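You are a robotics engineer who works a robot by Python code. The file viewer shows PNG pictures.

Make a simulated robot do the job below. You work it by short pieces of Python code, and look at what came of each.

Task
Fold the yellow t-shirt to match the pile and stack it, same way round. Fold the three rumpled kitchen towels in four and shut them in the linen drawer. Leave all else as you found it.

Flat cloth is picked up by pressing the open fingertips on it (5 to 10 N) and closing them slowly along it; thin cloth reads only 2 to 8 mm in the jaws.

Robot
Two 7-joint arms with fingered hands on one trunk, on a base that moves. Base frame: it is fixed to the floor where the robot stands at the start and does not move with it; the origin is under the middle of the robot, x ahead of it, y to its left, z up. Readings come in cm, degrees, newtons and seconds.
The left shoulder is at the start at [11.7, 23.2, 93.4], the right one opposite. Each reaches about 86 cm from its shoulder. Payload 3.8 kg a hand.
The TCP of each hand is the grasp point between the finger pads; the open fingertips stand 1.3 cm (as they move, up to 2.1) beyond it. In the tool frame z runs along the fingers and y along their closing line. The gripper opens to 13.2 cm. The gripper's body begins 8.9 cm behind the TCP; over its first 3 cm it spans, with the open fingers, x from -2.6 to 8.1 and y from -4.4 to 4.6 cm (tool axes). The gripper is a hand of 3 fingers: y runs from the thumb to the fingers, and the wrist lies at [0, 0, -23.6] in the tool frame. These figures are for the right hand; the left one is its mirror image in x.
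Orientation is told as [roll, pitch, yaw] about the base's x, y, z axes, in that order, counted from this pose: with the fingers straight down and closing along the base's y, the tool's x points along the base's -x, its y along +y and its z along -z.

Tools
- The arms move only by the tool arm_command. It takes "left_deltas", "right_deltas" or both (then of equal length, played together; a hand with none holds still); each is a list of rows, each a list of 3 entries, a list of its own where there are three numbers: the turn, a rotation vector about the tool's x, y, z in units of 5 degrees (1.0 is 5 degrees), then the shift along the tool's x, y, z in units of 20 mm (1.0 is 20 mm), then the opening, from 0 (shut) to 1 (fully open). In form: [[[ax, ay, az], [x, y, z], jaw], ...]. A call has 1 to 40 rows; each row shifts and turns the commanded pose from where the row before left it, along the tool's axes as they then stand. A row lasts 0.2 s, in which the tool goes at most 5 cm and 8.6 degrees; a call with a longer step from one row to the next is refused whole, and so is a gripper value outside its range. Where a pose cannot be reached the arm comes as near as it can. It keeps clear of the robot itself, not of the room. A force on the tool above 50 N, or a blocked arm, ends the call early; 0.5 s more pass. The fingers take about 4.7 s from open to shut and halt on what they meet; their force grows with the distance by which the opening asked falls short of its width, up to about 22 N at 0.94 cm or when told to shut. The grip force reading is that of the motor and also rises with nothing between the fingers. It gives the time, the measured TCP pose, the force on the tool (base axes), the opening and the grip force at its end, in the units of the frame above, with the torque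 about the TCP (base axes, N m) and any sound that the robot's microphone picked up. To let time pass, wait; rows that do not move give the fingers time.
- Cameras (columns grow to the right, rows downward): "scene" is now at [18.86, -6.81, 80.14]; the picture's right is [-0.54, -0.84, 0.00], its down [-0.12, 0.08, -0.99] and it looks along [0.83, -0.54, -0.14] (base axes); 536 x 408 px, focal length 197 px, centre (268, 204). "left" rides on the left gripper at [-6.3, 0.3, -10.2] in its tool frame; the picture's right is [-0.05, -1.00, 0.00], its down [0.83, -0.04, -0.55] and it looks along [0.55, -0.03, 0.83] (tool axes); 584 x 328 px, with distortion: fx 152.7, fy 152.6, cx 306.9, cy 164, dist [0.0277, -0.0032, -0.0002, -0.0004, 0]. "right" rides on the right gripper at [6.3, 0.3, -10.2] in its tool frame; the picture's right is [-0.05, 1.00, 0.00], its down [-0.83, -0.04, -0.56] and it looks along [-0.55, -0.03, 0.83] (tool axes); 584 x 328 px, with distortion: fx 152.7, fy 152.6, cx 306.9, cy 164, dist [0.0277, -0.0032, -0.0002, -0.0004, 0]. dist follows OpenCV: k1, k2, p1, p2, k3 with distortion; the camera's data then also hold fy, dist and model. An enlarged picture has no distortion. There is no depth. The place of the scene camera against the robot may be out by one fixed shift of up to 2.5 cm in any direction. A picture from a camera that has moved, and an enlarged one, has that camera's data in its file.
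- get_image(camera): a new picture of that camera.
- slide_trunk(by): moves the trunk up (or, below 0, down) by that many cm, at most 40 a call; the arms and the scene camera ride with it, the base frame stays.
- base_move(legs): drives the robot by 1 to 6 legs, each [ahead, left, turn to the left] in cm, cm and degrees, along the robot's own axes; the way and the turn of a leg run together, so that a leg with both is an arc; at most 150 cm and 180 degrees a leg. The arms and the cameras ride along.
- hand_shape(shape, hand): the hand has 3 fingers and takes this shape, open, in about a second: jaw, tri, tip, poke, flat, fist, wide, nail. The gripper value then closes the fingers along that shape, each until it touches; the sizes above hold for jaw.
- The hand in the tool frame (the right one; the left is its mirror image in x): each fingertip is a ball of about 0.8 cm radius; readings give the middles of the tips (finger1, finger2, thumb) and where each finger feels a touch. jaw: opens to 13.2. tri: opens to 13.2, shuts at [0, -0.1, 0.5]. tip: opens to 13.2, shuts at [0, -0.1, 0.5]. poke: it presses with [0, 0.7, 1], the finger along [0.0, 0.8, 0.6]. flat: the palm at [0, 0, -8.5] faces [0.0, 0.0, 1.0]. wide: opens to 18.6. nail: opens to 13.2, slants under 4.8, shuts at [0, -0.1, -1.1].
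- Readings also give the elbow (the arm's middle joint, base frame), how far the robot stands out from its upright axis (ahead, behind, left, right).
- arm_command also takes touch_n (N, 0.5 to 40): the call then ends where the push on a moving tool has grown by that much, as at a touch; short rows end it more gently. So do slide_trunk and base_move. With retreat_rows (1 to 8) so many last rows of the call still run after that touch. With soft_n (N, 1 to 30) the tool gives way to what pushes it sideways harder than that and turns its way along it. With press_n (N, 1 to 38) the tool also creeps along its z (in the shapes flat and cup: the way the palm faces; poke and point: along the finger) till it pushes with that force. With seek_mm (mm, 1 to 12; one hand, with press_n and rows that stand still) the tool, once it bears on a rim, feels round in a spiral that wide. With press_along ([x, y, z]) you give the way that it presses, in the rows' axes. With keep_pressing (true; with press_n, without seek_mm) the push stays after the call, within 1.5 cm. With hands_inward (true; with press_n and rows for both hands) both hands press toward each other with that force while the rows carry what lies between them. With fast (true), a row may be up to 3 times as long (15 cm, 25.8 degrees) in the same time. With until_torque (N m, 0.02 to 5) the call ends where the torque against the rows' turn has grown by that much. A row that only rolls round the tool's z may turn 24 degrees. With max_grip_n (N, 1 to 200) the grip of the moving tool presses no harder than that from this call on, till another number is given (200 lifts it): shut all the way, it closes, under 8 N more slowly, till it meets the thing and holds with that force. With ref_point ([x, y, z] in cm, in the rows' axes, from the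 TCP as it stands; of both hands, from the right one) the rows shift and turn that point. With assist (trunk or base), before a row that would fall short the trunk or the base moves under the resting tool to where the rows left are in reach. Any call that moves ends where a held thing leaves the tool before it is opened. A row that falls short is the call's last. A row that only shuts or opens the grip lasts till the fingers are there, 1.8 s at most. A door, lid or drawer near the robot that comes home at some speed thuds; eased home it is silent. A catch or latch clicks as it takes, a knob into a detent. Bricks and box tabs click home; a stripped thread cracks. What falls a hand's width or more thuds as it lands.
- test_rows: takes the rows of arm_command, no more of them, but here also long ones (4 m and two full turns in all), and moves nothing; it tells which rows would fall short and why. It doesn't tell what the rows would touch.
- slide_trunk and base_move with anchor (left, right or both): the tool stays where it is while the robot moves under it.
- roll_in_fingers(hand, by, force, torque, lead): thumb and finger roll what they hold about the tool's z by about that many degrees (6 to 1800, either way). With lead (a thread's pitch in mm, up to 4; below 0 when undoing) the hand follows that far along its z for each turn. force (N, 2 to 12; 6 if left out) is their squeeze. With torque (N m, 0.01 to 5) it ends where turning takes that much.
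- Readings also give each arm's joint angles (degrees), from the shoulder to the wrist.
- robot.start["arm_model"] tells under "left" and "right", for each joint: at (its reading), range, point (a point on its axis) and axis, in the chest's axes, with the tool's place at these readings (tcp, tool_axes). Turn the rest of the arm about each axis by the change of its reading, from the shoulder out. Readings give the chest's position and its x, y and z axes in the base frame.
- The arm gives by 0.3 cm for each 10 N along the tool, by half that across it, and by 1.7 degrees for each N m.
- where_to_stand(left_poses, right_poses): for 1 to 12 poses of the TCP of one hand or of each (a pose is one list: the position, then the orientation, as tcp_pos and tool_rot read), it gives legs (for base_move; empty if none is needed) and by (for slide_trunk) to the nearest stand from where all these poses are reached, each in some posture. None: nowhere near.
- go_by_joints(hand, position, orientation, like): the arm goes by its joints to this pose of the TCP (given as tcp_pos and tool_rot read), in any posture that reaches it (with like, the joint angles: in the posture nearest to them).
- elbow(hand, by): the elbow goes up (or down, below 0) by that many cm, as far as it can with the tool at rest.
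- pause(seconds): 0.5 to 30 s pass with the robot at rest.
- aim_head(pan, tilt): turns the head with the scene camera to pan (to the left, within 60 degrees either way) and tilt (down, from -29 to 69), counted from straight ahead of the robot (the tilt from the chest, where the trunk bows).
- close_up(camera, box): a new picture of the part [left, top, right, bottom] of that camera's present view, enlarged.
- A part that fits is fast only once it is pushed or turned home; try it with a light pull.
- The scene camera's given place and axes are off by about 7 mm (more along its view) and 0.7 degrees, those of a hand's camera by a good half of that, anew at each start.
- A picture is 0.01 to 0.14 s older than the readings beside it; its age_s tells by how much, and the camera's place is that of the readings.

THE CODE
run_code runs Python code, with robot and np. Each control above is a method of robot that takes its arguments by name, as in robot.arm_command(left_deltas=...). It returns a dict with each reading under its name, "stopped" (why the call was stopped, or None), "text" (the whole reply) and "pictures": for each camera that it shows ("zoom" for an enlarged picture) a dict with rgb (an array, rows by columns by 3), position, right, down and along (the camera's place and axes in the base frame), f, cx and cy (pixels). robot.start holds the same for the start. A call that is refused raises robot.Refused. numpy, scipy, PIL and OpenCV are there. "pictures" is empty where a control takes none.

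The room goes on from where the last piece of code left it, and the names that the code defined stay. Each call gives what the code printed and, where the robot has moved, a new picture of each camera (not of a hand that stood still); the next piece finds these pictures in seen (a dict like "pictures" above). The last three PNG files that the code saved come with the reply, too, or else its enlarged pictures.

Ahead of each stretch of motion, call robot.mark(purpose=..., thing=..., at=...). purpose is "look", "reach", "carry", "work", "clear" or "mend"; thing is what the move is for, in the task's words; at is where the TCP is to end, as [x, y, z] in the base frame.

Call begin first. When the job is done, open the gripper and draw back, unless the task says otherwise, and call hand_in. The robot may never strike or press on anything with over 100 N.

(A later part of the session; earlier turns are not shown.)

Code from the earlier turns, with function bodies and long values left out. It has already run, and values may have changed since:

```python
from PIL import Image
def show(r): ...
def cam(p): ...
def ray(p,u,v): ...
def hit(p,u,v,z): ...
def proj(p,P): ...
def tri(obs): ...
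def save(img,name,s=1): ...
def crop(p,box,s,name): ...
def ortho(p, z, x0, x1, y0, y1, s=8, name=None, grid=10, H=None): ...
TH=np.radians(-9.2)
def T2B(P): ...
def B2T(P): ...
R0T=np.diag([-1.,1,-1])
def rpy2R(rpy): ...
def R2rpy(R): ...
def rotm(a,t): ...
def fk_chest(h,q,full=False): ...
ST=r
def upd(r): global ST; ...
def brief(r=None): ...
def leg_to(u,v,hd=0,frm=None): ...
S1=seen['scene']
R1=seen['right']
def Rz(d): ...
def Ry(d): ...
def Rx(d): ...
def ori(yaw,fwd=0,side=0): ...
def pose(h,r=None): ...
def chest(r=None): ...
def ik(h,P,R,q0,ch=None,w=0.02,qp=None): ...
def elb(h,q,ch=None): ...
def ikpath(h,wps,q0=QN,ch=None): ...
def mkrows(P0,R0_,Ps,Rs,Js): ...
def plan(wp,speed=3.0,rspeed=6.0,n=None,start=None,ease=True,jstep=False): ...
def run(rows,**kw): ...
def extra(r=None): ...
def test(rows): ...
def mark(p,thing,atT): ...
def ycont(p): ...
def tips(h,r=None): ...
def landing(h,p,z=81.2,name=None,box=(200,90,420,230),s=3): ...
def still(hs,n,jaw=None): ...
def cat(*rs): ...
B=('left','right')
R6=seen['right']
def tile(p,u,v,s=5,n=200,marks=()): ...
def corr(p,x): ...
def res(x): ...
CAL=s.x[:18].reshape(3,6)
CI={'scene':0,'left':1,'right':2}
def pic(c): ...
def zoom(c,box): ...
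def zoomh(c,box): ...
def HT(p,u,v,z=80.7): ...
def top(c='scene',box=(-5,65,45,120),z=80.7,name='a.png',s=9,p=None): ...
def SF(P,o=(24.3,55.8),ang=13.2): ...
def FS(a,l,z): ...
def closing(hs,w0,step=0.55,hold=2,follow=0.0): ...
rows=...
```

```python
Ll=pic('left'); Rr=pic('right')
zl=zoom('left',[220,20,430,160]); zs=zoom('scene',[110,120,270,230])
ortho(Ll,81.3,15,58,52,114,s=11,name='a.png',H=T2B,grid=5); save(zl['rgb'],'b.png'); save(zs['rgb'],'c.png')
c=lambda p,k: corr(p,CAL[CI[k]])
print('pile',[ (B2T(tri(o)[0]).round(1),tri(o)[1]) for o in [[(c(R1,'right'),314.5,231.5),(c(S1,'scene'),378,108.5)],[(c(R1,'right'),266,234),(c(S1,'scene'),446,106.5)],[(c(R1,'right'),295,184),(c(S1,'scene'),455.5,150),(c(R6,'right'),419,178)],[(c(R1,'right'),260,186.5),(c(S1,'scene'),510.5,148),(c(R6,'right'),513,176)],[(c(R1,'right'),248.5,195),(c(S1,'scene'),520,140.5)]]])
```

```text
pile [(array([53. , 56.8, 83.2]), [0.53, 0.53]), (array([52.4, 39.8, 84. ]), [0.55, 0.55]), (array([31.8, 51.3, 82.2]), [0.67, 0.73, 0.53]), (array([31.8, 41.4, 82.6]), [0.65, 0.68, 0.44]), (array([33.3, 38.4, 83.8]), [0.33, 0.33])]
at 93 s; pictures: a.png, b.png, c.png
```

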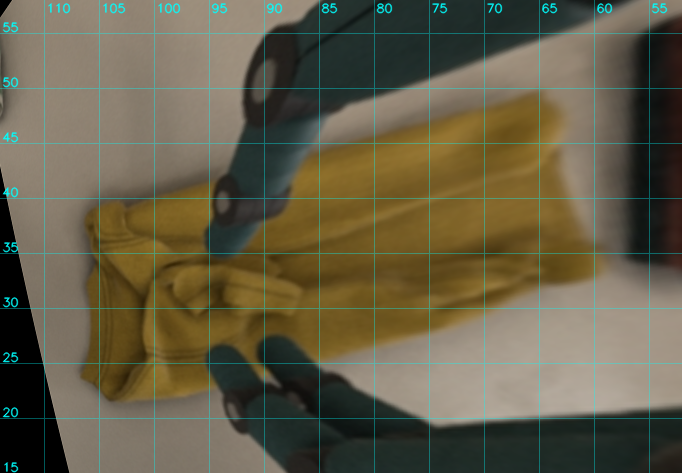

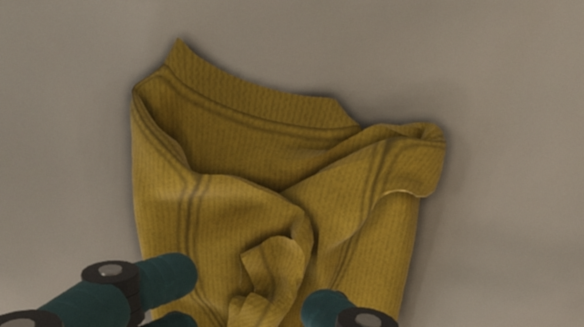

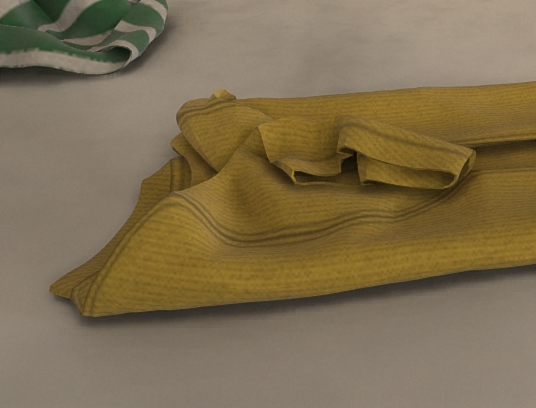

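```python
mark('reach','yellow t-shirt',FS(16.5,28,83))
rows=plan({'left':[(FS(16.3,30,89),ori(103),11.5),(FS(16.3,28,83.2),ori(103.4),11.5)],
           'right':[((31,65,93),ori(187),3.4),((29,63,93),ori(182),3.4)]},n=14)
test(rows); run(rows)
run(still(['left'],8),press_n=5); brief(); print(ST['left_fingertips'])
rows=plan({'left':[((30,88,B2T(ST['left_tcp_pos'])[2]),ori(60)),((25,85,B2T(ST['left_tcp_pos'])[2]),ori(0))]},speed=1.5,rspeed=4.5)
test(rows)
```

```text
TEST 14 every row is in reach
left fingertips at the last pose, as now bent (base frame): [[89.3, 72.7, 82.8], [89.5, 70.3, 82.8], [94.7, 71.9, 82.9]]
right fingertips at the last pose, as now bent (base frame): [[83.7, 44.0, 92.5], [81.3, 44.3, 92.5], [83.1, 49.4, 92.6]]
t=97.9 stop=None
 l T=[34.03, 89.03, 81.63] rot=[0.2, 0.0, 94.3] F=[-0.1, -0.3, 1.3] w=11.45 gf=0.0 q=[85.6, 25.6, -76.0, 61.6, -98.2, 79.6, 66.9]
 r T=[29.04, 63.03, 93.0] rot=[0.0, 0.1, 172.8] F=[0.0, 0.1, 0.2] w=3.35 gf=0.1 q=[87.3, 61.4, -73.3, 95.3, -88.4, 84.7, -39.6]
 base T=[-21.0, 84.7] hd=-0.1
[[-1.2, 6.56, 0.52], [1.19, 6.63, 0.5], [0.02, -6.58, 0.44]]
TEST 26 every row is in reach
left fingertips at the last pose, as now bent (base frame): [[84.6, 75.3, 81.1], [82.3, 75.8, 81.1], [81.3, 62.6, 81.2]]
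at 98 s; pictures: scene, right, left
```

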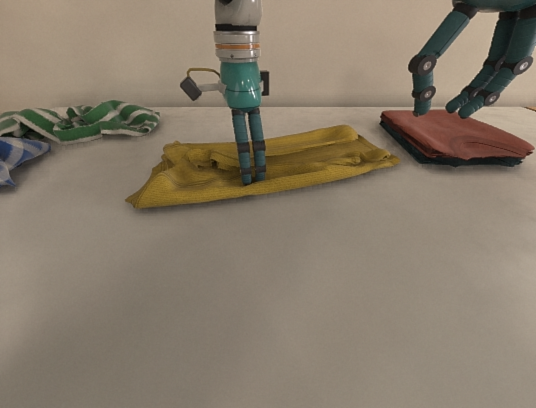

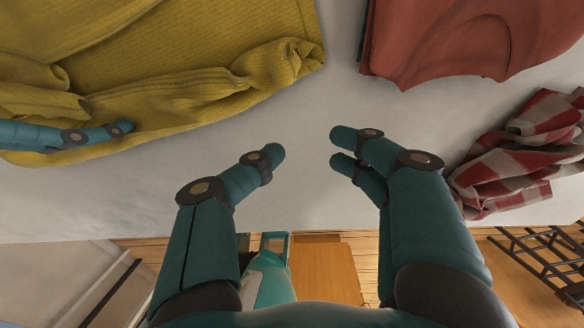

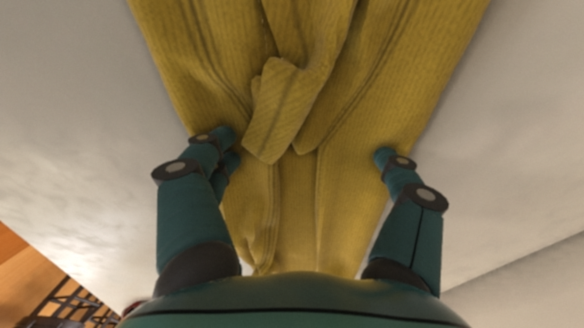

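```python
mark('work','turn the yellow t-shirt on the table',(25,85,81.6))
run(cat(still(['left'],2),rows),press_n=4); brief(); extra(); S=top()
```

```text
t=103.8 stop=None
 l T=[25.1, 85.08, 81.56] rot=[-0.1, -0.3, -9.1] F=[0.3, -0.1, 3.4] w=11.41 gf=0.1 q=[87.1, 28.8, -82.3, 84.7, -99.2, 77.2, -15.2]
 r T=[29.02, 63.03, 93.02] rot=[0.0, 0.1, 172.8] F=[0.1, 0.4, -0.2] w=3.35 gf=0.1 q=[87.3, 61.5, -73.3, 95.4, -88.4, 84.8, -39.5]
 base T=[-21.0, 84.7] hd=-0.1
  | left joints allow a turn about the tool's z of: [150.0, -190.0]
at 104 s; pictures: scene, left, a.png
```

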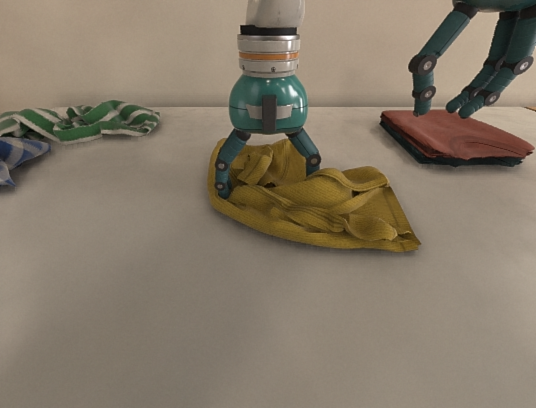

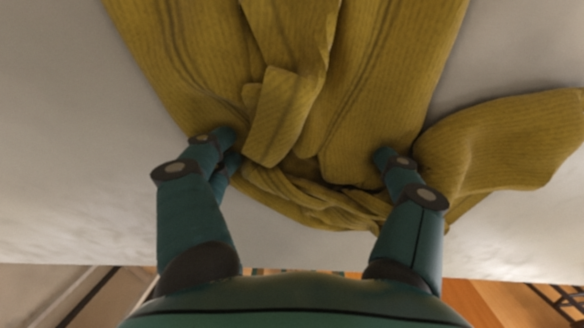

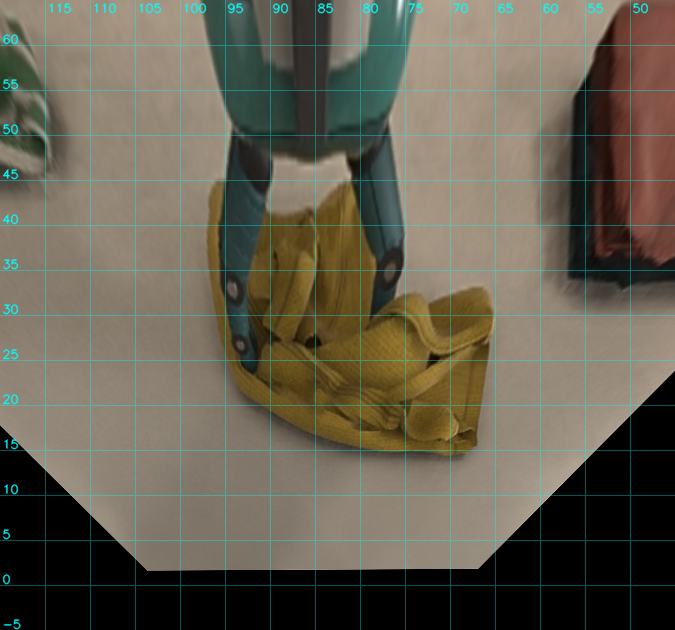

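```python
Rr=pic('right'); zr=zoom('right',[0,0,330,185]); zs=zoom('scene',[200,120,430,270])
ortho(Rr,81.3,8,48,55,100,s=13,name='a.png',H=T2B,grid=5); save(zr['rgb'],'b.png'); save(zs['rgb'],'c.png')
```

```text
at 104 s; pictures: a.png, b.png, c.png
```

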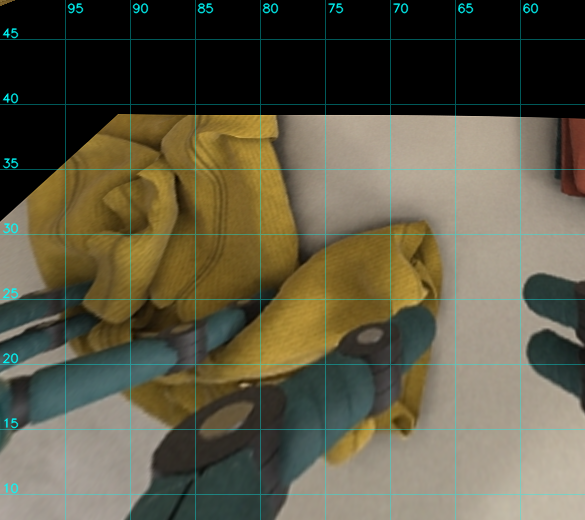

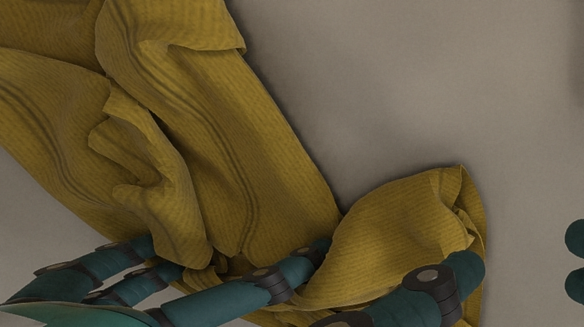

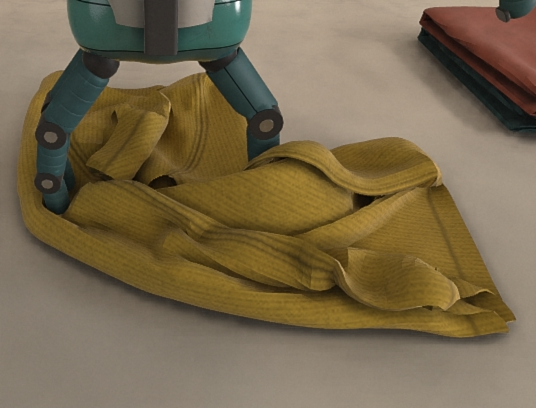

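```python
mark('mend','straighten the yellow t-shirt',(23.2,71.4,82.5))
upd(robot.base_move(legs=[[-10.5,0,0]],anchor='left')); brief(); extra()
rows=plan({'right':[((22,68.5,89),ori(240,0,18),9.4),((23.2,70.8,83.6),ori(264,0,25),9.4)]},speed=2,rspeed=7)
test(rows)
```

```text
t=106.6 stop=None
 l T=[24.99, 85.08, 81.58] rot=[0.1, -0.2, -9.3] F=[0.8, -1.0, 2.9] w=11.66 gf=0.1 q=[89.8, 16.8, -79.9, 48.5, -94.0, 77.4, -40.2]
 r T=[18.51, 63.09, 93.02] rot=[0.0, 0.1, 172.9] F=[-0.2, 0.3, 0.0] w=3.35 gf=0.0 q=[87.3, 61.5, -73.3, 95.4, -88.4, 84.8, -39.5]
 base T=[-31.1, 84.8] hd=-0.2
TEST 15 every row is in reach
right fingertips at the last pose, as now bent (base frame): [[81.1, 56.0, 83.5], [80.5, 53.9, 82.5], [75.9, 56.2, 83.3]]
at 107 s; pictures: scene, right
```

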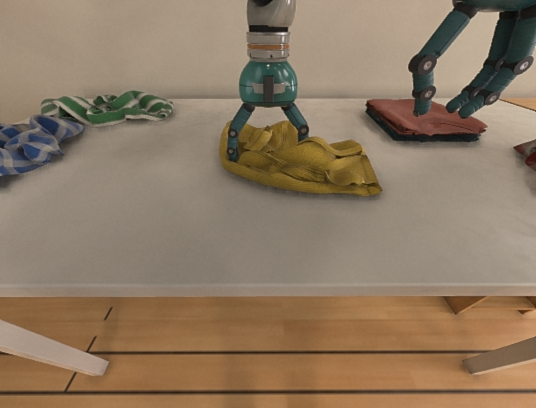

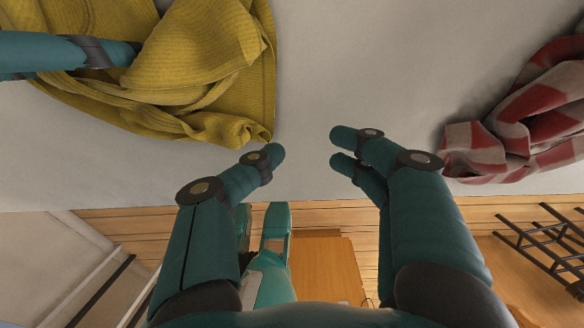

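```python
rows=plan({'right':[((22,68.5,89),ori(240,1,18),9.4),((23.2,70.6,83.4),ori(264,3,25),9.4)]},speed=2,rspeed=7)
run(rows); run(still(B,7),press_n=6); brief(); extra()
```

```text
t=111.5 stop=None
 l T=[25.04, 85.05, 81.47] rot=[0.1, -0.3, -9.3] F=[0.3, -0.1, 6.1] w=11.52 gf=0.1 q=[89.7, 16.6, -79.9, 48.3, -94.1, 77.3, -40.2]
 r T=[23.31, 70.94, 82.88] rot=[0.7, 25.3, -105.0] F=[-0.6, -1.5, 4.6] w=9.43 gf=0.1 q=[70.8, 50.8, -65.1, 79.0, -84.3, 62.3, -138.1]
 base T=[-31.1, 84.8] hd=-0.2
  | left_mean force: [0.18, -0.33, 4.93]
  | right_mean force: [-0.28, -0.72, 3.21]
  | left joints allow a turn about the tool's z of: [130.0, -210.0]
  | right joints allow a turn about the tool's z of: [310.0, -30.0]
at 112 s; pictures: scene, right
```

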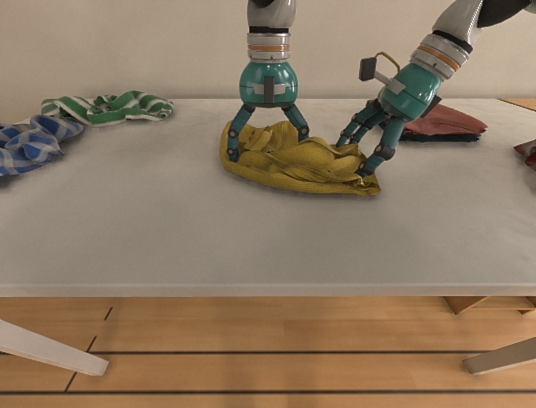

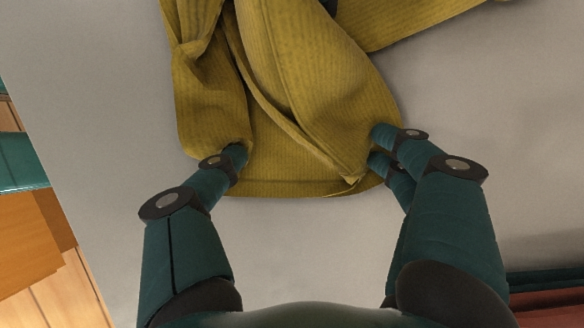

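```python
mark('mend','straighten the yellow t-shirt',(2.3,85,82.4))
rows=plan({'right':[((14.5,71.8,82.7),ori(240,8,15)),((6.5,77.5,82.5),ori(208,5,5)),((2.3,85,82.35),ori(180,0,0))]},speed=1.6,rspeed=4.5)
test(rows); run(rows,press_n=3.5); brief(); extra(); S=top(box=(-8,55,55,115))
```

```text
TEST 22 every row is in reach
right fingertips at the last pose, as now bent (base frame): [[60.2, 67.1, 81.6], [57.9, 67.5, 81.7], [60.8, 78.4, 81.8]]
t=116.4 stop=None
 l T=[25.06, 85.04, 81.5] rot=[0.1, -0.3, -9.3] F=[-0.3, 0.3, 5.5] w=11.59 gf=0.0 q=[89.7, 16.7, -79.9, 48.4, -94.1, 77.3, -40.1]
 r T=[2.32, 85.01, 82.52] rot=[-0.2, -0.1, 171.0] F=[-0.3, -1.1, 3.9] w=9.36 gf=0.0 q=[73.1, 28.2, -70.5, 110.4, -112.7, 93.9, 3.3]
 base T=[-31.1, 84.8] hd=-0.2
  | right joints allow a turn about the tool's z of: [180.0, -180.0]
at 116 s; pictures: scene, right, a.png
```

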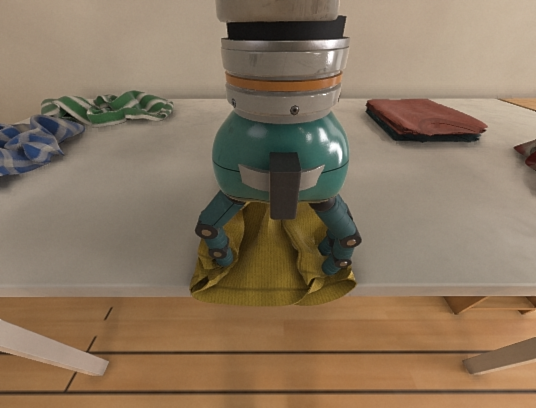

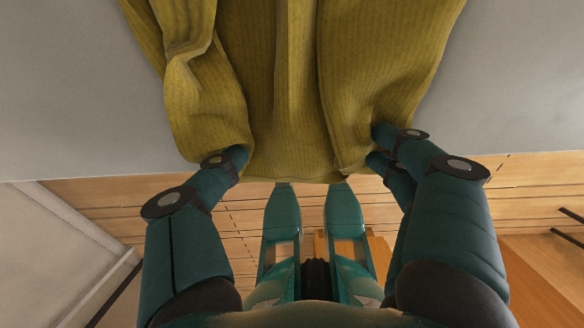

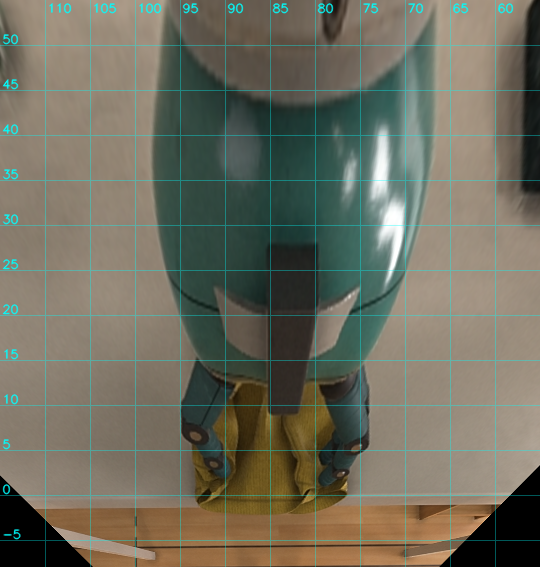

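```python
Ll=pic('left'); save(Ll['rgb'],'a.png',1.5)
```

```text
at 117 s; pictures: a.png
```

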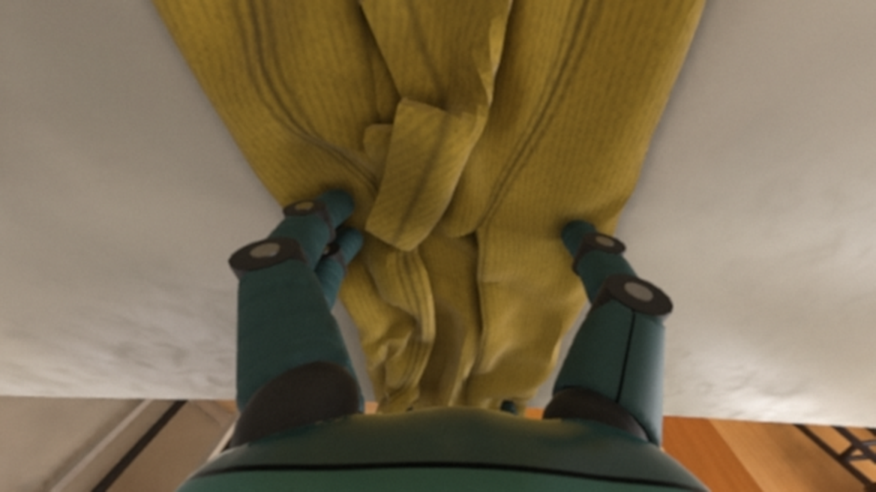

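```python
mark('reach','yellow t-shirt, shoulder corners',(36,78,92))
rows=plan({'left':[((25,85.3,87),ori(0),11.5),((25,95,92),ori(0,3,-8),3.4)],
           'right':[((2.3,84.8,87.5),ori(180),9.4),((14,79,92),ori(180,2,5),3.4),((25,76,92),ori(180,3,8),3.4)][::2]},speed=2.8)
test(rows); run(rows); brief()
upd(robot.base_move(legs=[leg_to(-20,86)])); brief(); S=top(box=(-8,55,55,115))
```

```text
TEST 13 every row is in reach
left fingertips at the last pose, as now bent (base frame): [[86.2, 85.1, 90.3], [83.9, 85.5, 90.1], [82.9, 72.4, 92.2]]
right fingertips at the last pose, as now bent (base frame): [[81.2, 54.7, 90.7], [78.9, 55.1, 90.4], [81.8, 65.8, 92.2]]
t=119.8 stop=None
 l T=[25.01, 95.01, 91.7] rot=[-7.9, -2.9, -9.0] F=[0.0, -0.5, -0.1] w=3.31 gf=0.2 q=[89.7, 43.7, -72.5, 76.3, -89.0, 78.7, -39.2]
 r T=[24.99, 75.96, 91.91] rot=[-7.5, 2.5, 170.8] F=[-0.3, 0.0, 0.0] w=3.38 gf=0.1 q=[82.8, 37.7, -57.8, 74.4, -100.0, 88.8, -39.2]
 base T=[-31.1, 84.8] hd=-0.2
t=121.5 stop=None
 l T=[35.97, 96.47, 91.73] rot=[-7.9, -2.9, -8.8] F=[0.0, -0.2, -0.1] w=3.31 gf=0.1 q=[89.7, 43.6, -72.6, 76.3, -89.0, 78.8, -39.2]
 r T=[36.0, 77.49, 91.88] rot=[-7.9, 2.9, 170.9] F=[-0.5, 0.2, -0.1] w=3.38 gf=0.0 q=[82.4, 38.0, -57.7, 75.1, -100.1, 88.3, -38.8]
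 base T=[-20.4, 85.8] hd=0.5
at 122 s; pictures: scene, right, left, a.png
```

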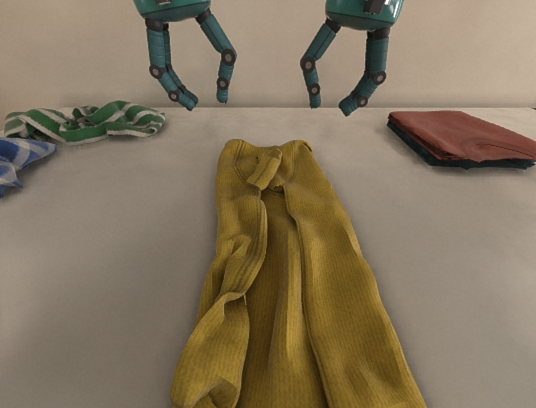

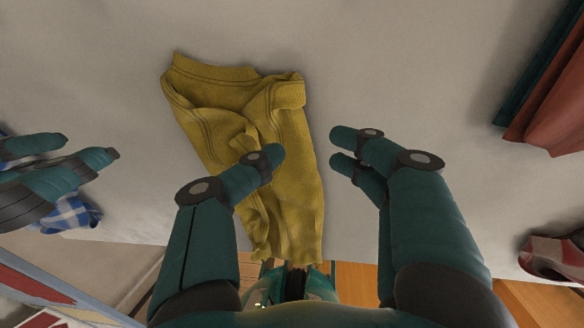

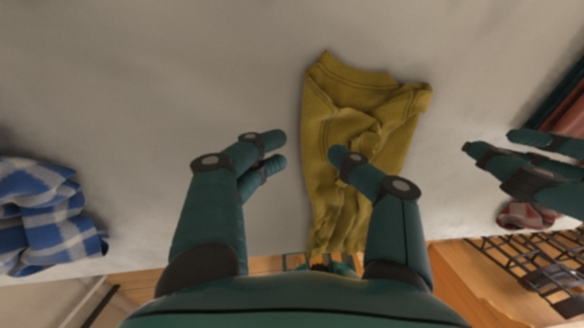

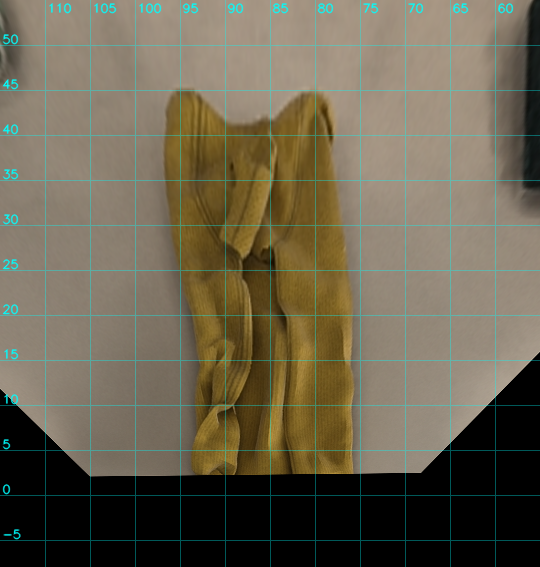

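```python
Rr=pic('right'); Ll=pic('left')
a=ortho(Rr,81.2,20,50,72,102,s=14,name='a.png',H=T2B,grid=5); b=ortho(Ll,81.2,20,50,72,102,s=14,name='b.png',H=T2B,grid=5)
save(np.hstack([np.array(Image.open('a.png')),np.array(Image.open('b.png'))]),'a.png'); import os; os.remove('b.png')
zr=zoom('right',[140,35,340,148]); save(zr['rgb'],'c.png')
for n,a,b in [('neckL',(175,50),(326,50)),('cornerL',(161,77),(305,72)),('neckR',(252,67),(388,72)),('cornerR',(301,73),(430,85))]:
    X,e=tri([(Rr,*a),(Ll,*b)]); print(n,B2T(X),e)
for yl,yr in [(93.8,81.5),(93.8,80.5)]:
    test(plan({'left':[((39,yl,82),ori(0))],'right':[((38,yr,82.5),ori(180))]}))
```

```text
neckL [43.65 93.59 81.36] [0.06, 0.06]
cornerL [41.26 95.99 82.31] [0.21, 0.21]
neckR [41.86 85.02 81.  ] [0.18, 0.18]
cornerR [40.88 79.14 82.  ] [0.01, 0.01]
TEST 6 every row is in reach
left fingertips at the last pose, as now bent (base frame): [[99.2, 77.8, 81.5], [96.9, 78.2, 81.5], [97.2, 73.0, 81.5]]
right fingertips at the last pose, as now bent (base frame): [[95.5, 60.9, 82.0], [93.1, 61.3, 82.0], [95.1, 66.1, 82.1]]
TEST 6 every row is in reach
left fingertips at the last pose, as now bent (base frame): [[99.2, 77.8, 81.5], [96.9, 78.2, 81.5], [97.2, 73.0, 81.5]]
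right fingertips at the last pose, as now bent (base frame): [[95.3, 59.9, 82.0], [92.9, 60.3, 82.0], [94.9, 65.2, 82.1]]
at 122 s; pictures: scene, a.png, c.png
```

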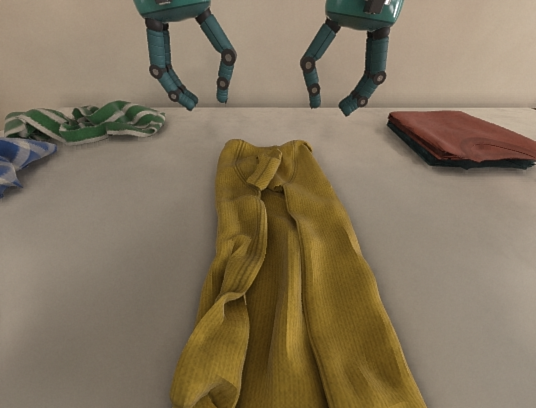

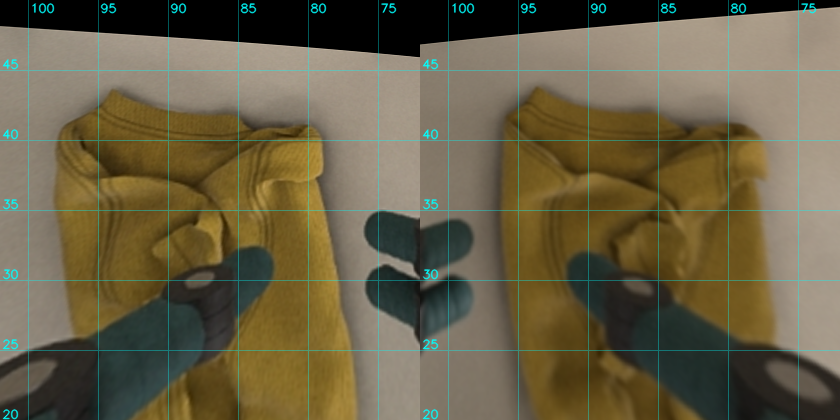

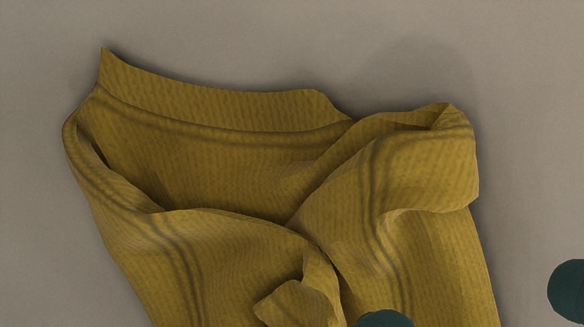

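```python
mark('reach','yellow t-shirt, shoulder corners',(39,81,82.3))
rows=plan({'left':[((38.8,94.6,86),ori(0),3.2),((39.2,94.3,82.2),ori(0),3.2)],'right':[((38.6,80.6,86.5),ori(180),3.2),((39,81.0,82.9),ori(180),3.2)]},speed=1.8)
run(rows); run(still(B,6),press_n=7); brief(); extra()
```

```text
t=124.9 stop=None
 l T=[39.24, 94.26, 81.27] rot=[-0.3, -0.2, -9.0] F=[-0.1, -0.6, 7.8] w=3.24 gf=0.1 q=[87.5, 23.4, -78.7, 45.8, -92.9, 76.7, -50.0]
 r T=[39.03, 81.04, 82.53] rot=[-0.5, 0.1, 170.9] F=[0.6, -0.2, 8.4] w=3.17 gf=0.1 q=[85.0, 18.6, -65.7, 43.6, -104.7, 83.2, -49.2]
 base T=[-20.4, 85.8] hd=0.5
  | left_mean force: [0.02, -0.5, 3.13]
  | right_mean force: [0.05, 0.03, 4.77]
  | left joints allow a turn about the tool's z of: [120.0, -220.0]
  | right joints allow a turn about the tool's z of: [220.0, -120.0]
at 125 s; pictures: scene, right, left
```

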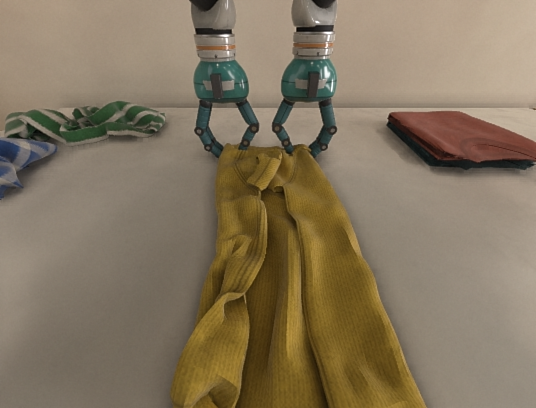

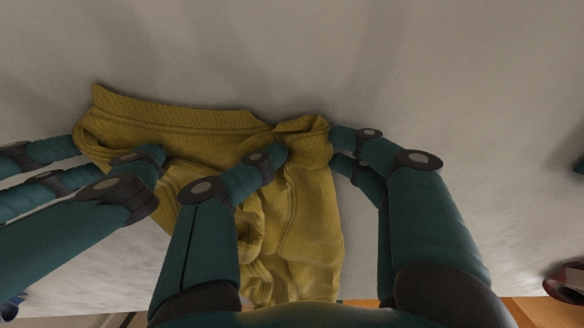

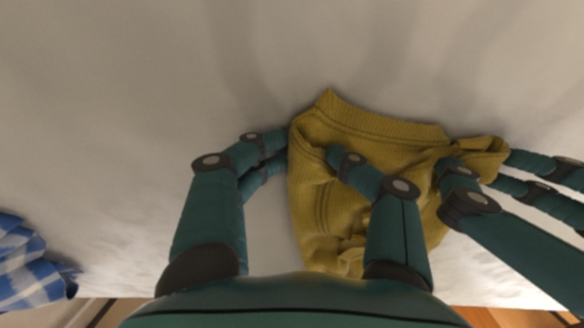

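```python
run(closing(B,3.2,follow=0.0),press_n=7); brief()
mark('work','fold the yellow t-shirt in half',(33,81,95.5))
rows=plan({'left':[((38.6,94.2,87),ori(0,8)),((33,94.0,95.2),ori(0,35,-4))],'right':[((38.4,80.9,87.8),ori(180,8)),((32.8,80.6,95.8),ori(180,35,4))]},speed=2,rspeed=5)
test(rows); run(rows); brief(); extra()
```

```text
t=128.0 stop=None
 l T=[39.3, 94.23, 81.08] rot=[-0.1, -0.3, -9.1] F=[-0.6, -1.6, 6.1] w=1.04 gf=21.7 q=[87.5, 23.0, -78.8, 45.2, -93.1, 76.6, -50.2]
 r T=[39.01, 81.07, 82.29] rot=[-0.1, 0.1, 171.0] F=[-0.7, 1.2, 5.2] w=1.12 gf=22.3 q=[85.0, 18.4, -65.9, 43.4, -104.9, 83.1, -49.2]
 base T=[-20.4, 85.8] hd=0.5
TEST 11 every row is in reach
left fingertips at the last pose, as now bent (base frame): [[93.1, 77.4, 95.2], [91.1, 77.7, 93.9], [91.6, 76.0, 94.8]]
right fingertips at the last pose, as now bent (base frame): [[90.5, 62.3, 95.8], [88.5, 62.6, 94.4], [89.6, 64.3, 95.4]]
t=130.6 stop=None
 l T=[33.07, 94.06, 94.94] rot=[-4.3, -34.7, -8.0] F=[-0.1, -0.6, -0.3] w=0.94 gf=20.8 q=[92.3, 51.1, -80.3, 113.5, -126.9, 74.0, -0.5]
 r T=[32.8, 80.57, 95.45] rot=[-4.4, 34.8, 169.2] F=[0.3, 0.7, -0.5] w=1.01 gf=21.8 q=[83.1, 44.4, -66.9, 111.9, -131.5, 85.2, -5.1]
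 base T=[-20.4, 85.8] hd=0.5
  | left joints allow a turn about the tool's z of: [220.0, -220.0]
  | right joints allow a turn about the tool's z of: [210.0, -220.0]
at 131 s; pictures: scene, right, left
```

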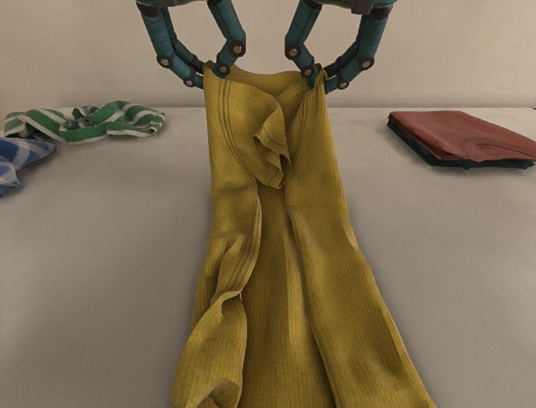

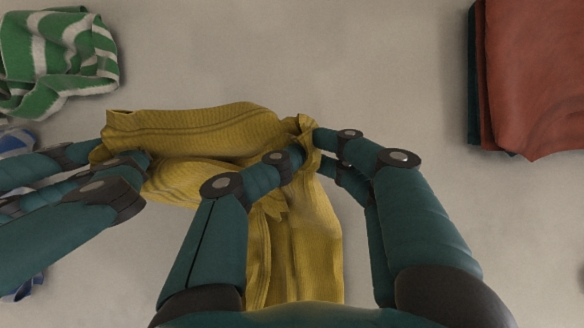

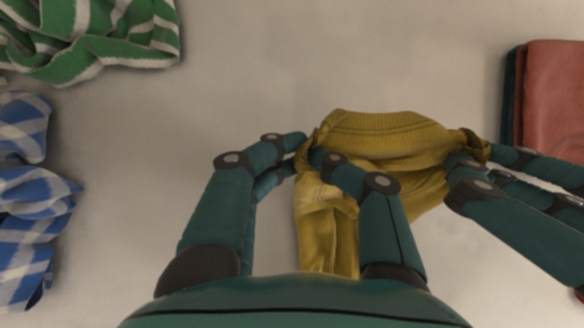

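```python
mark('work','fold the yellow t-shirt in half',(0,78.5,85))
upd(robot.base_move(legs=[leg_to(-44,84.2)])); brief()
rows=plan({'left':[((4,91.7,91.5),ori(0,75,-6)),((0.3,91.7,85.5),ori(0,108,-8))],'right':[((3.8,78.4,92),ori(180,75,6)),((0.1,78.4,85.8),ori(180,108,8))]},speed=2,rspeed=6)
test(rows)
```

```text
t=133.0 stop=None
 l T=[9.36, 92.07, 94.89] rot=[-4.3, -34.6, -8.6] F=[-0.2, -0.6, -0.3] w=0.94 gf=22.4 q=[92.3, 51.0, -80.3, 113.4, -126.8, 74.0, -0.6]
 r T=[9.02, 78.6, 95.42] rot=[-4.3, 34.7, 168.7] F=[0.4, 0.7, -0.5] w=1.01 gf=22.3 q=[83.2, 44.3, -66.9, 111.8, -131.4, 85.1, -5.2]
 base T=[-43.8, 84.7] hd=-0.2
TEST 15 left hand would fall short: row 11, 12, 13, 14, 15 (row 11: joint 3, 5, 6 at its end (1 is at the shoulder); short by 0.7 cm and 3.0 degrees; another posture of the arm reaches the last pose; with assist the robot looks for a place from which the rows are in reach)
right hand would fall short: row 11, 12, 13, 14, 15 (row 11: joint 3, 5, 6 at its end (1 is at the shoulder); short by 0.5 cm and 2.0 degrees; another posture of the arm reaches the last pose; with assist the robot looks for a place from which the rows are in reach)
left fingertips at the last pose, as now bent (base frame): [[59.1, 80.5, 86.7], [59.8, 80.3, 84.4], [58.9, 79.0, 85.6]]
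right fingertips at the last pose, as now bent (base frame): [[56.6, 65.5, 87.0], [57.4, 65.6, 84.7], [56.8, 67.4, 85.9]]
at 133 s; pictures: scene, right, left
```

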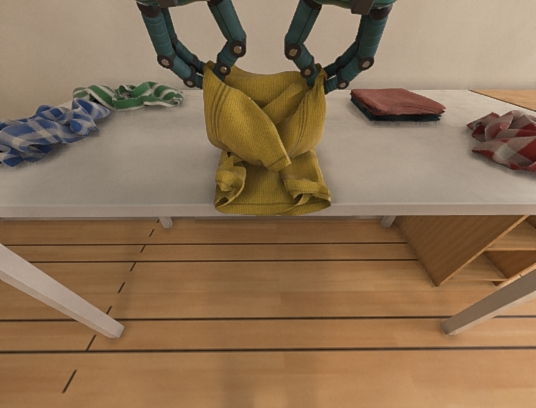

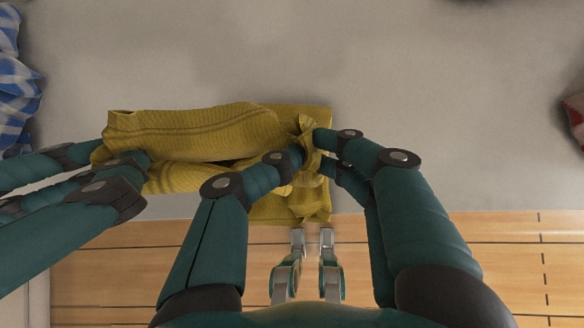

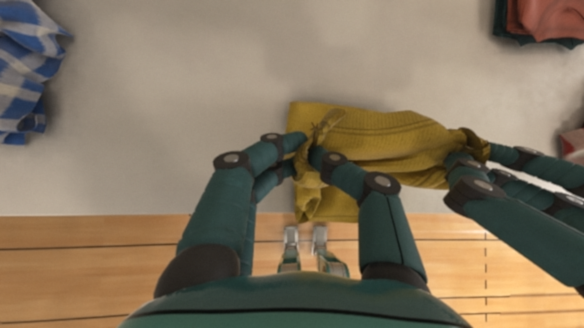

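```python
def ori2(yaw,tilt,az=0): return Rz(np.degrees(TH))@Rz(az)@Ry(-tilt)@Rz(yaw)@R0T
def tq(rows):
    N=len(next(iter(rows.values()))); 
    import io,contextlib
    with contextlib.redirect_stdout(io.StringIO()): t=test(rows)
    return ' / '.join(l[:150] for l in t['text'].split('\n') if 'fingertips' not in l)
for tilt,az in [(80,10),(85,20),(95,20),(95,30),(105,30),(105,40),(115,35)]:
    rows=plan({'left':[((4,91.7,91.5),ori2(az*.3,(35+tilt)/2,-az*.9)),((0.3,91.7,85.5),ori2(0,tilt,-az))],'right':[((3.8,78.4,92),ori2(180-az*.3,(35+tilt)/2,az*.9)),((0.1,78.4,85.8),ori2(180,tilt,az))]},speed=2,rspeed=6)
    print(tilt,az,tq(rows))
print(B2T(ST['left_elbow']),B2T(ST['right_elbow']))
Rr=pic('right'); Ll=pic('left')
print('crease',B2T(tri([(Rr,331,106),(Ll,415,112)])[0]),HT(Rr,331,106,81.5),HT(Ll,290,101,81.5),'hem',HT(Rr,331,221,80.5),HT(Ll,297,223,80.5),HT(Rr,280,226,80.2))
```

```text
80 10 left hand would fall short: row 8, 10 (row 8: joint 3, 5 at its end (1 is at the shoulder); short by 1.8 cm and 6.0 degrees; another posture of the ar / right hand would fall short: row 9 (row 9: joint 3, 5 at its end (1 is at the shoulder); short by 1.5 cm and 4.0 degrees; another posture of the arm r
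85 20 left hand would fall short: row 5, 6, 7, 8, 9, 10, 11 (row 5: joint 5 at its end (1 is at the shoulder); short by 0.7 cm and 3.0 degrees; another post / right hand would fall short: row 5, 6, 7, 8, 9, 10, 11 (row 5: joint 5 at its end (1 is at the shoulder); short by 0.5 cm and 2.0 degrees; another pos
95 20 left hand would fall short: row 5, 6, 7, 8, 9, 10, 11, 12, 13 (row 5: joint 5 at its end (1 is at the shoulder); short by 0.4 cm and 2.0 degrees; anot / right hand would fall short: row 6, 7, 8, 9, 10, 11, 12, 13 (row 6: joint 5 at its end (1 is at the shoulder); short by 1.0 cm and 5.0 degrees; anothe
95 30 left hand would fall short: row 6, 7, 8, 9, 10, 11, 12, 13, 14 (row 6: joint 5 at its end (1 is at the shoulder); short by 0.8 cm and 4.0 degrees; ano / right hand would fall short: row 6, 7, 8, 9, 10, 11, 12, 13, 14 (row 6: joint 5 at its end (1 is at the shoulder); short by 0.7 cm and 4.0 degrees; an
105 30 left hand would fall short: row 6, 7, 8, 9, 10, 11, 12, 13, 14, 15 (row 6: joint 5 at its end (1 is at the shoulder); short by 0.9 cm and 6.0 degrees; / right hand would fall short: row 6, 7, 8, 9, 10, 11, 12, 13, 14, 15 (row 6: joint 5 at its end (1 is at the shoulder); short by 0.9 cm and 6.0 degrees
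105 40 right hand would fall short: row 7 (row 7: joint 5 at its end (1 is at the shoulder); short by 0.7 cm and 4.0 degrees; another posture of the arm reac
115 35 left hand would fall short: row 6, 7, 8, 9, 10, 11, 12, 13, 14, 15, 16, 17 (row 6: joint 5 at its end (1 is at the shoulder); short by 0.8 cm and 5.0  / right hand would fall short: row 6, 7, 8, 9, 10, 11, 12, 13, 14, 15, 16, 17 (row 6: joint 5 at its end (1 is at the shoulder); short by 0.7 cm and 5.0
[-11.   122.31 119.19] [-10.83  48.09 113.89]
crease [15.97 75.98 86.5 ] [17.64 75.59 81.5 ] [18.8  94.11 81.5 ] hem [-0.89 76.31 80.5 ] [-2.16 92.41 80.5 ] [-1.77 84.95 80.2 ]
at 133 s; pictures: scene
```

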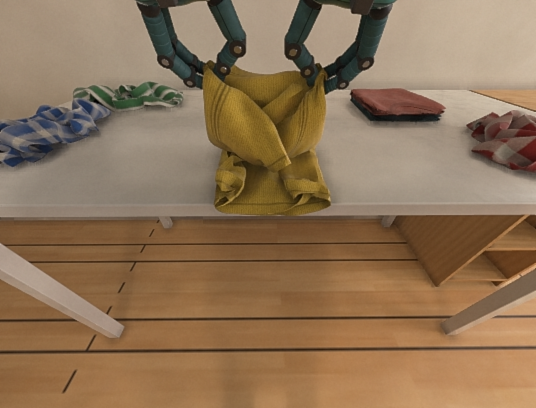

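```python
def foldrows(t1,a1,t2,a2,z1=91.5):
    return plan({'left':[((4,91.7,z1),ori2(a1*(90-t1)/90,t1,-a1)),((-0.6,91.7,85.0),ori2(max(0,a2*(90-t2)/90),t2,-a2))],'right':[((3.8,78.4,z1+.5),ori2(180-a1*(90-t1)/90,t1,a1)),((-0.8,78.4,85.3),ori2(180-max(0,a2*(90-t2)/90),t2,a2))]},speed=2,rspeed=6)
for a in [(50,0,60,0),(50,0,70,0),(55,5,75,5),(60,0,90,0),(60,-5,85,-5),(60,40,100,35),(60,50,100,30),(70,45,105,25),(55,45,105,25),(75,40,110,30),(65,55,110,25)]:
    print(a,tq(foldrows(*a))[:260])
```

```text
(50, 0, 60, 0) every row is in reach
(50, 0, 70, 0) every row is in reach
(55, 5, 75, 5) every row is in reach
(60, 0, 90, 0) left hand would fall short: row 11, 12 (row 11: joint 3, 6 at its end (1 is at the shoulder); short by 0.9 cm and 3.0 degrees; another posture of the  / right hand would fall short: row 11, 12 (row 11: joint 3, 6 at its end (1 is at the shoulder); short by 0.5
(60, -5, 85, -5) every row is in reach
(60, 40, 100, 35) every row is in reach
(60, 50, 100, 30) every row is in reach
(70, 45, 105, 25) every row is in reach
(55, 45, 105, 25) every row is in reach
(75, 40, 110, 30) every row is in reach
(65, 55, 110, 25) every row is in reach
at 133 s; pictures: scene
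```

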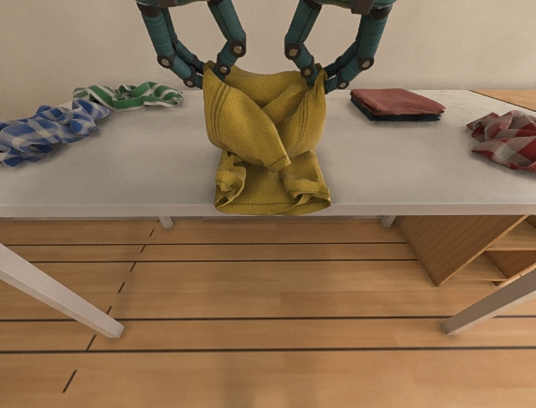

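```python
rows=plan({'left':[((4,91.7,91.5),ori2(10,70,-45)),((-0.4,91.7,84.6),ori2(0,108,-25))],'right':[((3.8,78.4,92),ori2(170,70,45)),((-0.6,78.4,85.0),ori2(180,108,25))]},speed=2,rspeed=6)
print(tq(rows))
if tq(rows).startswith('every'): run(rows); brief(); extra()
```

```text
every row is in reach
t=137.3 stop=None
 l T=[-0.53, 91.72, 84.59] rot=[179.3, -72.2, 146.4] F=[0.2, -0.1, -0.3] w=0.94 gf=22.1 q=[0.8, 16.3, -30.8, 96.8, -156.7, -29.0, -105.4]
 r T=[-0.68, 78.41, 85.04] rot=[-180.0, 72.0, 15.9] F=[0.2, -0.1, 0.2] w=0.90 gf=22.3 q=[1.2, 14.9, -31.8, 97.1, -156.5, -28.1, -106.8]
 base T=[-43.8, 84.7] hd=-0.2
  | left joints allow a turn about the tool's z of: [70.0, -310.0]
  | right joints allow a turn about the tool's z of: [310.0, -70.0]
at 137 s; pictures: scene, right, left
```

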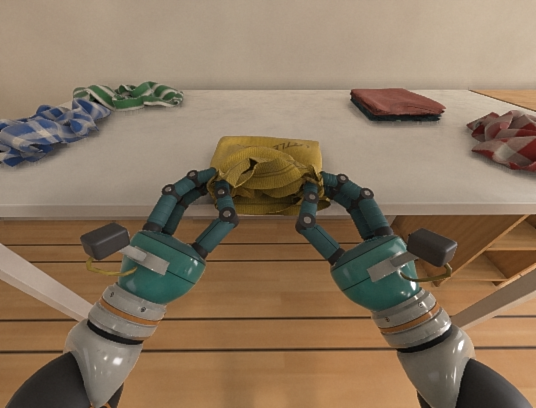

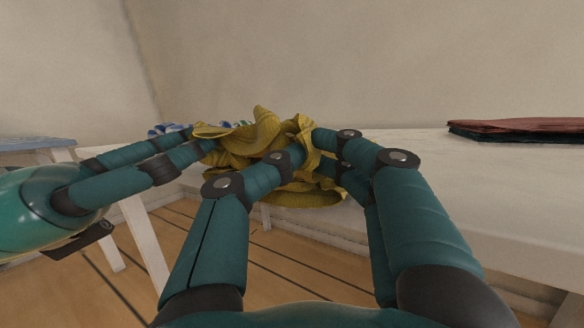

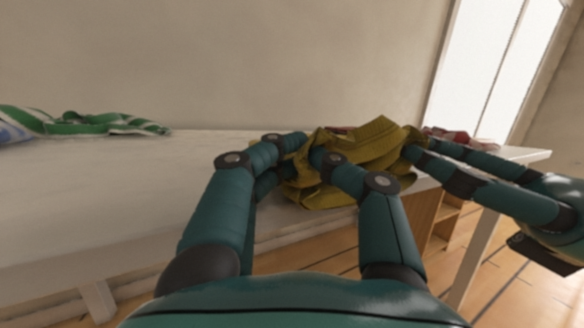

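```python
zs=zoom('scene',[195,120,345,234]); zr=zoom('right',[180,90,380,215]); zl=zoom('left',[250,100,450,215])
```

```text
at 137 s; pictures: 174_zoom.png, 175_zoom.png, 176_zoom.png
```

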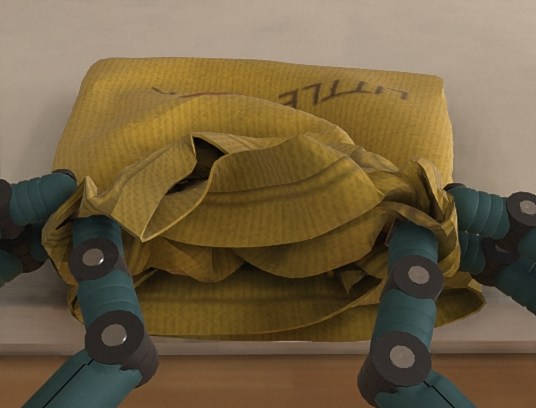

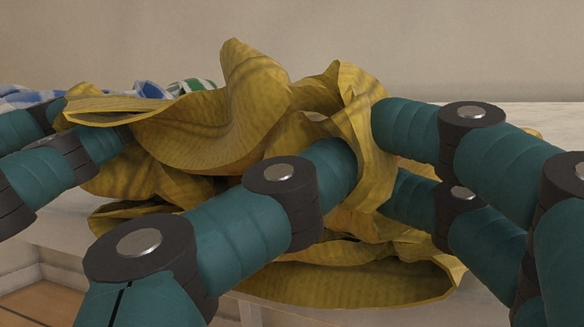

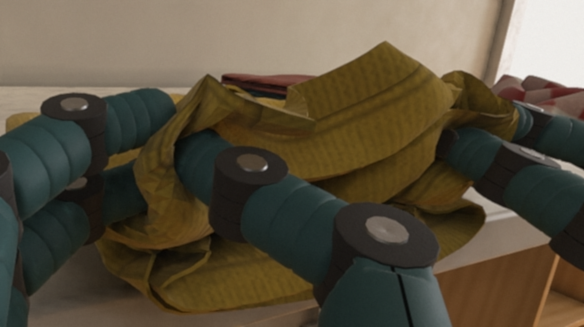

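```python
mark('work','fold the yellow t-shirt in half',(-1.2,76.8,83.5))
rows=plan({'left':[((-1.1,93.0,83.3),ori2(0,112,-16))],'right':[((-1.3,76.9,83.7),ori2(180,112,16))]},n=7)
print(tq(rows)); run(rows,touch_n=3); brief(); extra(); zs=zoom('scene',[195,120,345,234])
```

```text
every row is in reach
t=139.2 stop=None
 l T=[-1.04, 92.96, 83.28] rot=[-180.0, -68.0, 154.8] F=[-0.1, -0.7, 0.1] w=0.94 gf=21.8 q=[2.2, 14.8, -35.5, 89.9, -144.1, -42.7, -120.1]
 r T=[-1.22, 76.86, 83.66] rot=[179.6, 67.9, 6.3] F=[-0.1, 0.2, 0.3] w=0.86 gf=22.1 q=[2.4, 13.8, -36.2, 90.2, -144.2, -42.1, -121.3]
 base T=[-43.8, 84.7] hd=-0.2
  | left joints allow a turn about the tool's z of: [60.0, -310.0]
  | right joints allow a turn about the tool's z of: [310.0, -60.0]
at 139 s; pictures: scene, right, left, 179_zoom.png
```

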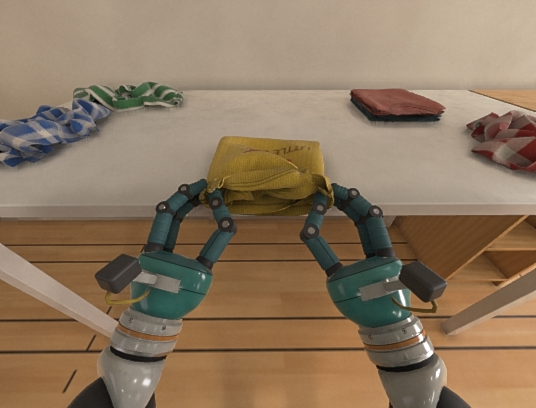

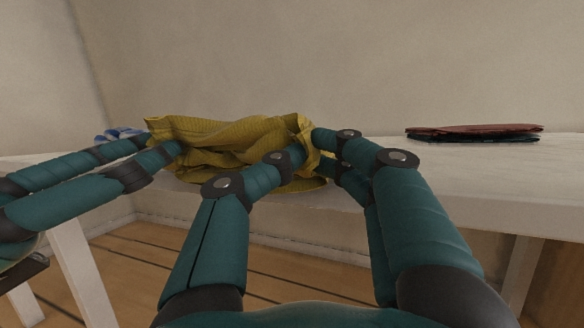

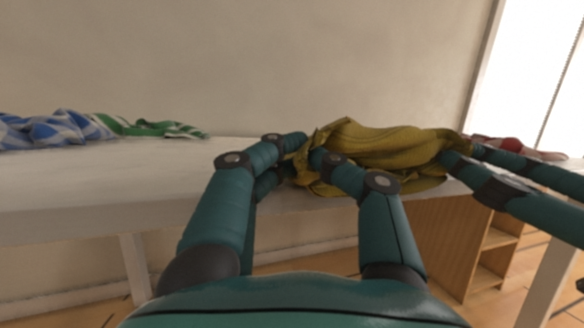

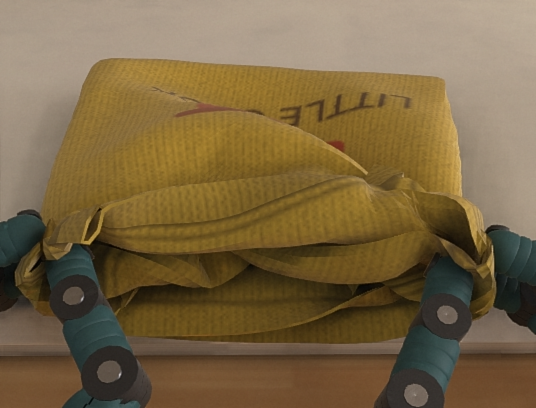

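```python
mark('clear','yellow t-shirt',(-8,74,83))
run(still(B,5,jaw=3.0))
rows=plan({'left':[((-5,94.2,82.6),ori2(0,110,-18)),((-8,97,85),ori2(0,100,-25))],'right':[((-5.2,75.6,83),ori2(180,110,18)),((-8,73,85),ori2(180,100,25))]},speed=1.8)
print(tq(rows)); run(rows); brief(); extra(); zs=zoom('scene',[195,120,345,234])
```

```text
every row is in reach
t=142.9 stop=None
 l T=[-8.0, 96.98, 84.96] rot=[-178.5, -80.0, 144.3] F=[0.0, -0.3, -0.4] w=3.02 gf=0.0 q=[-10.8, 31.9, -34.6, 114.4, -134.5, -26.1, -122.6]
 r T=[-8.05, 73.03, 85.03] rot=[-179.3, 80.1, 16.1] F=[0.1, 0.2, 0.0] w=2.92 gf=0.1 q=[-10.3, 29.8, -35.4, 114.3, -134.1, -25.1, -124.9]
 base T=[-43.8, 84.7] hd=-0.2
  | left joints allow a turn about the tool's z of: [70.0, -310.0]
  | right joints allow a turn about the tool's z of: [320.0, -70.0]
at 143 s; pictures: scene, right, left, 184_zoom.png
```

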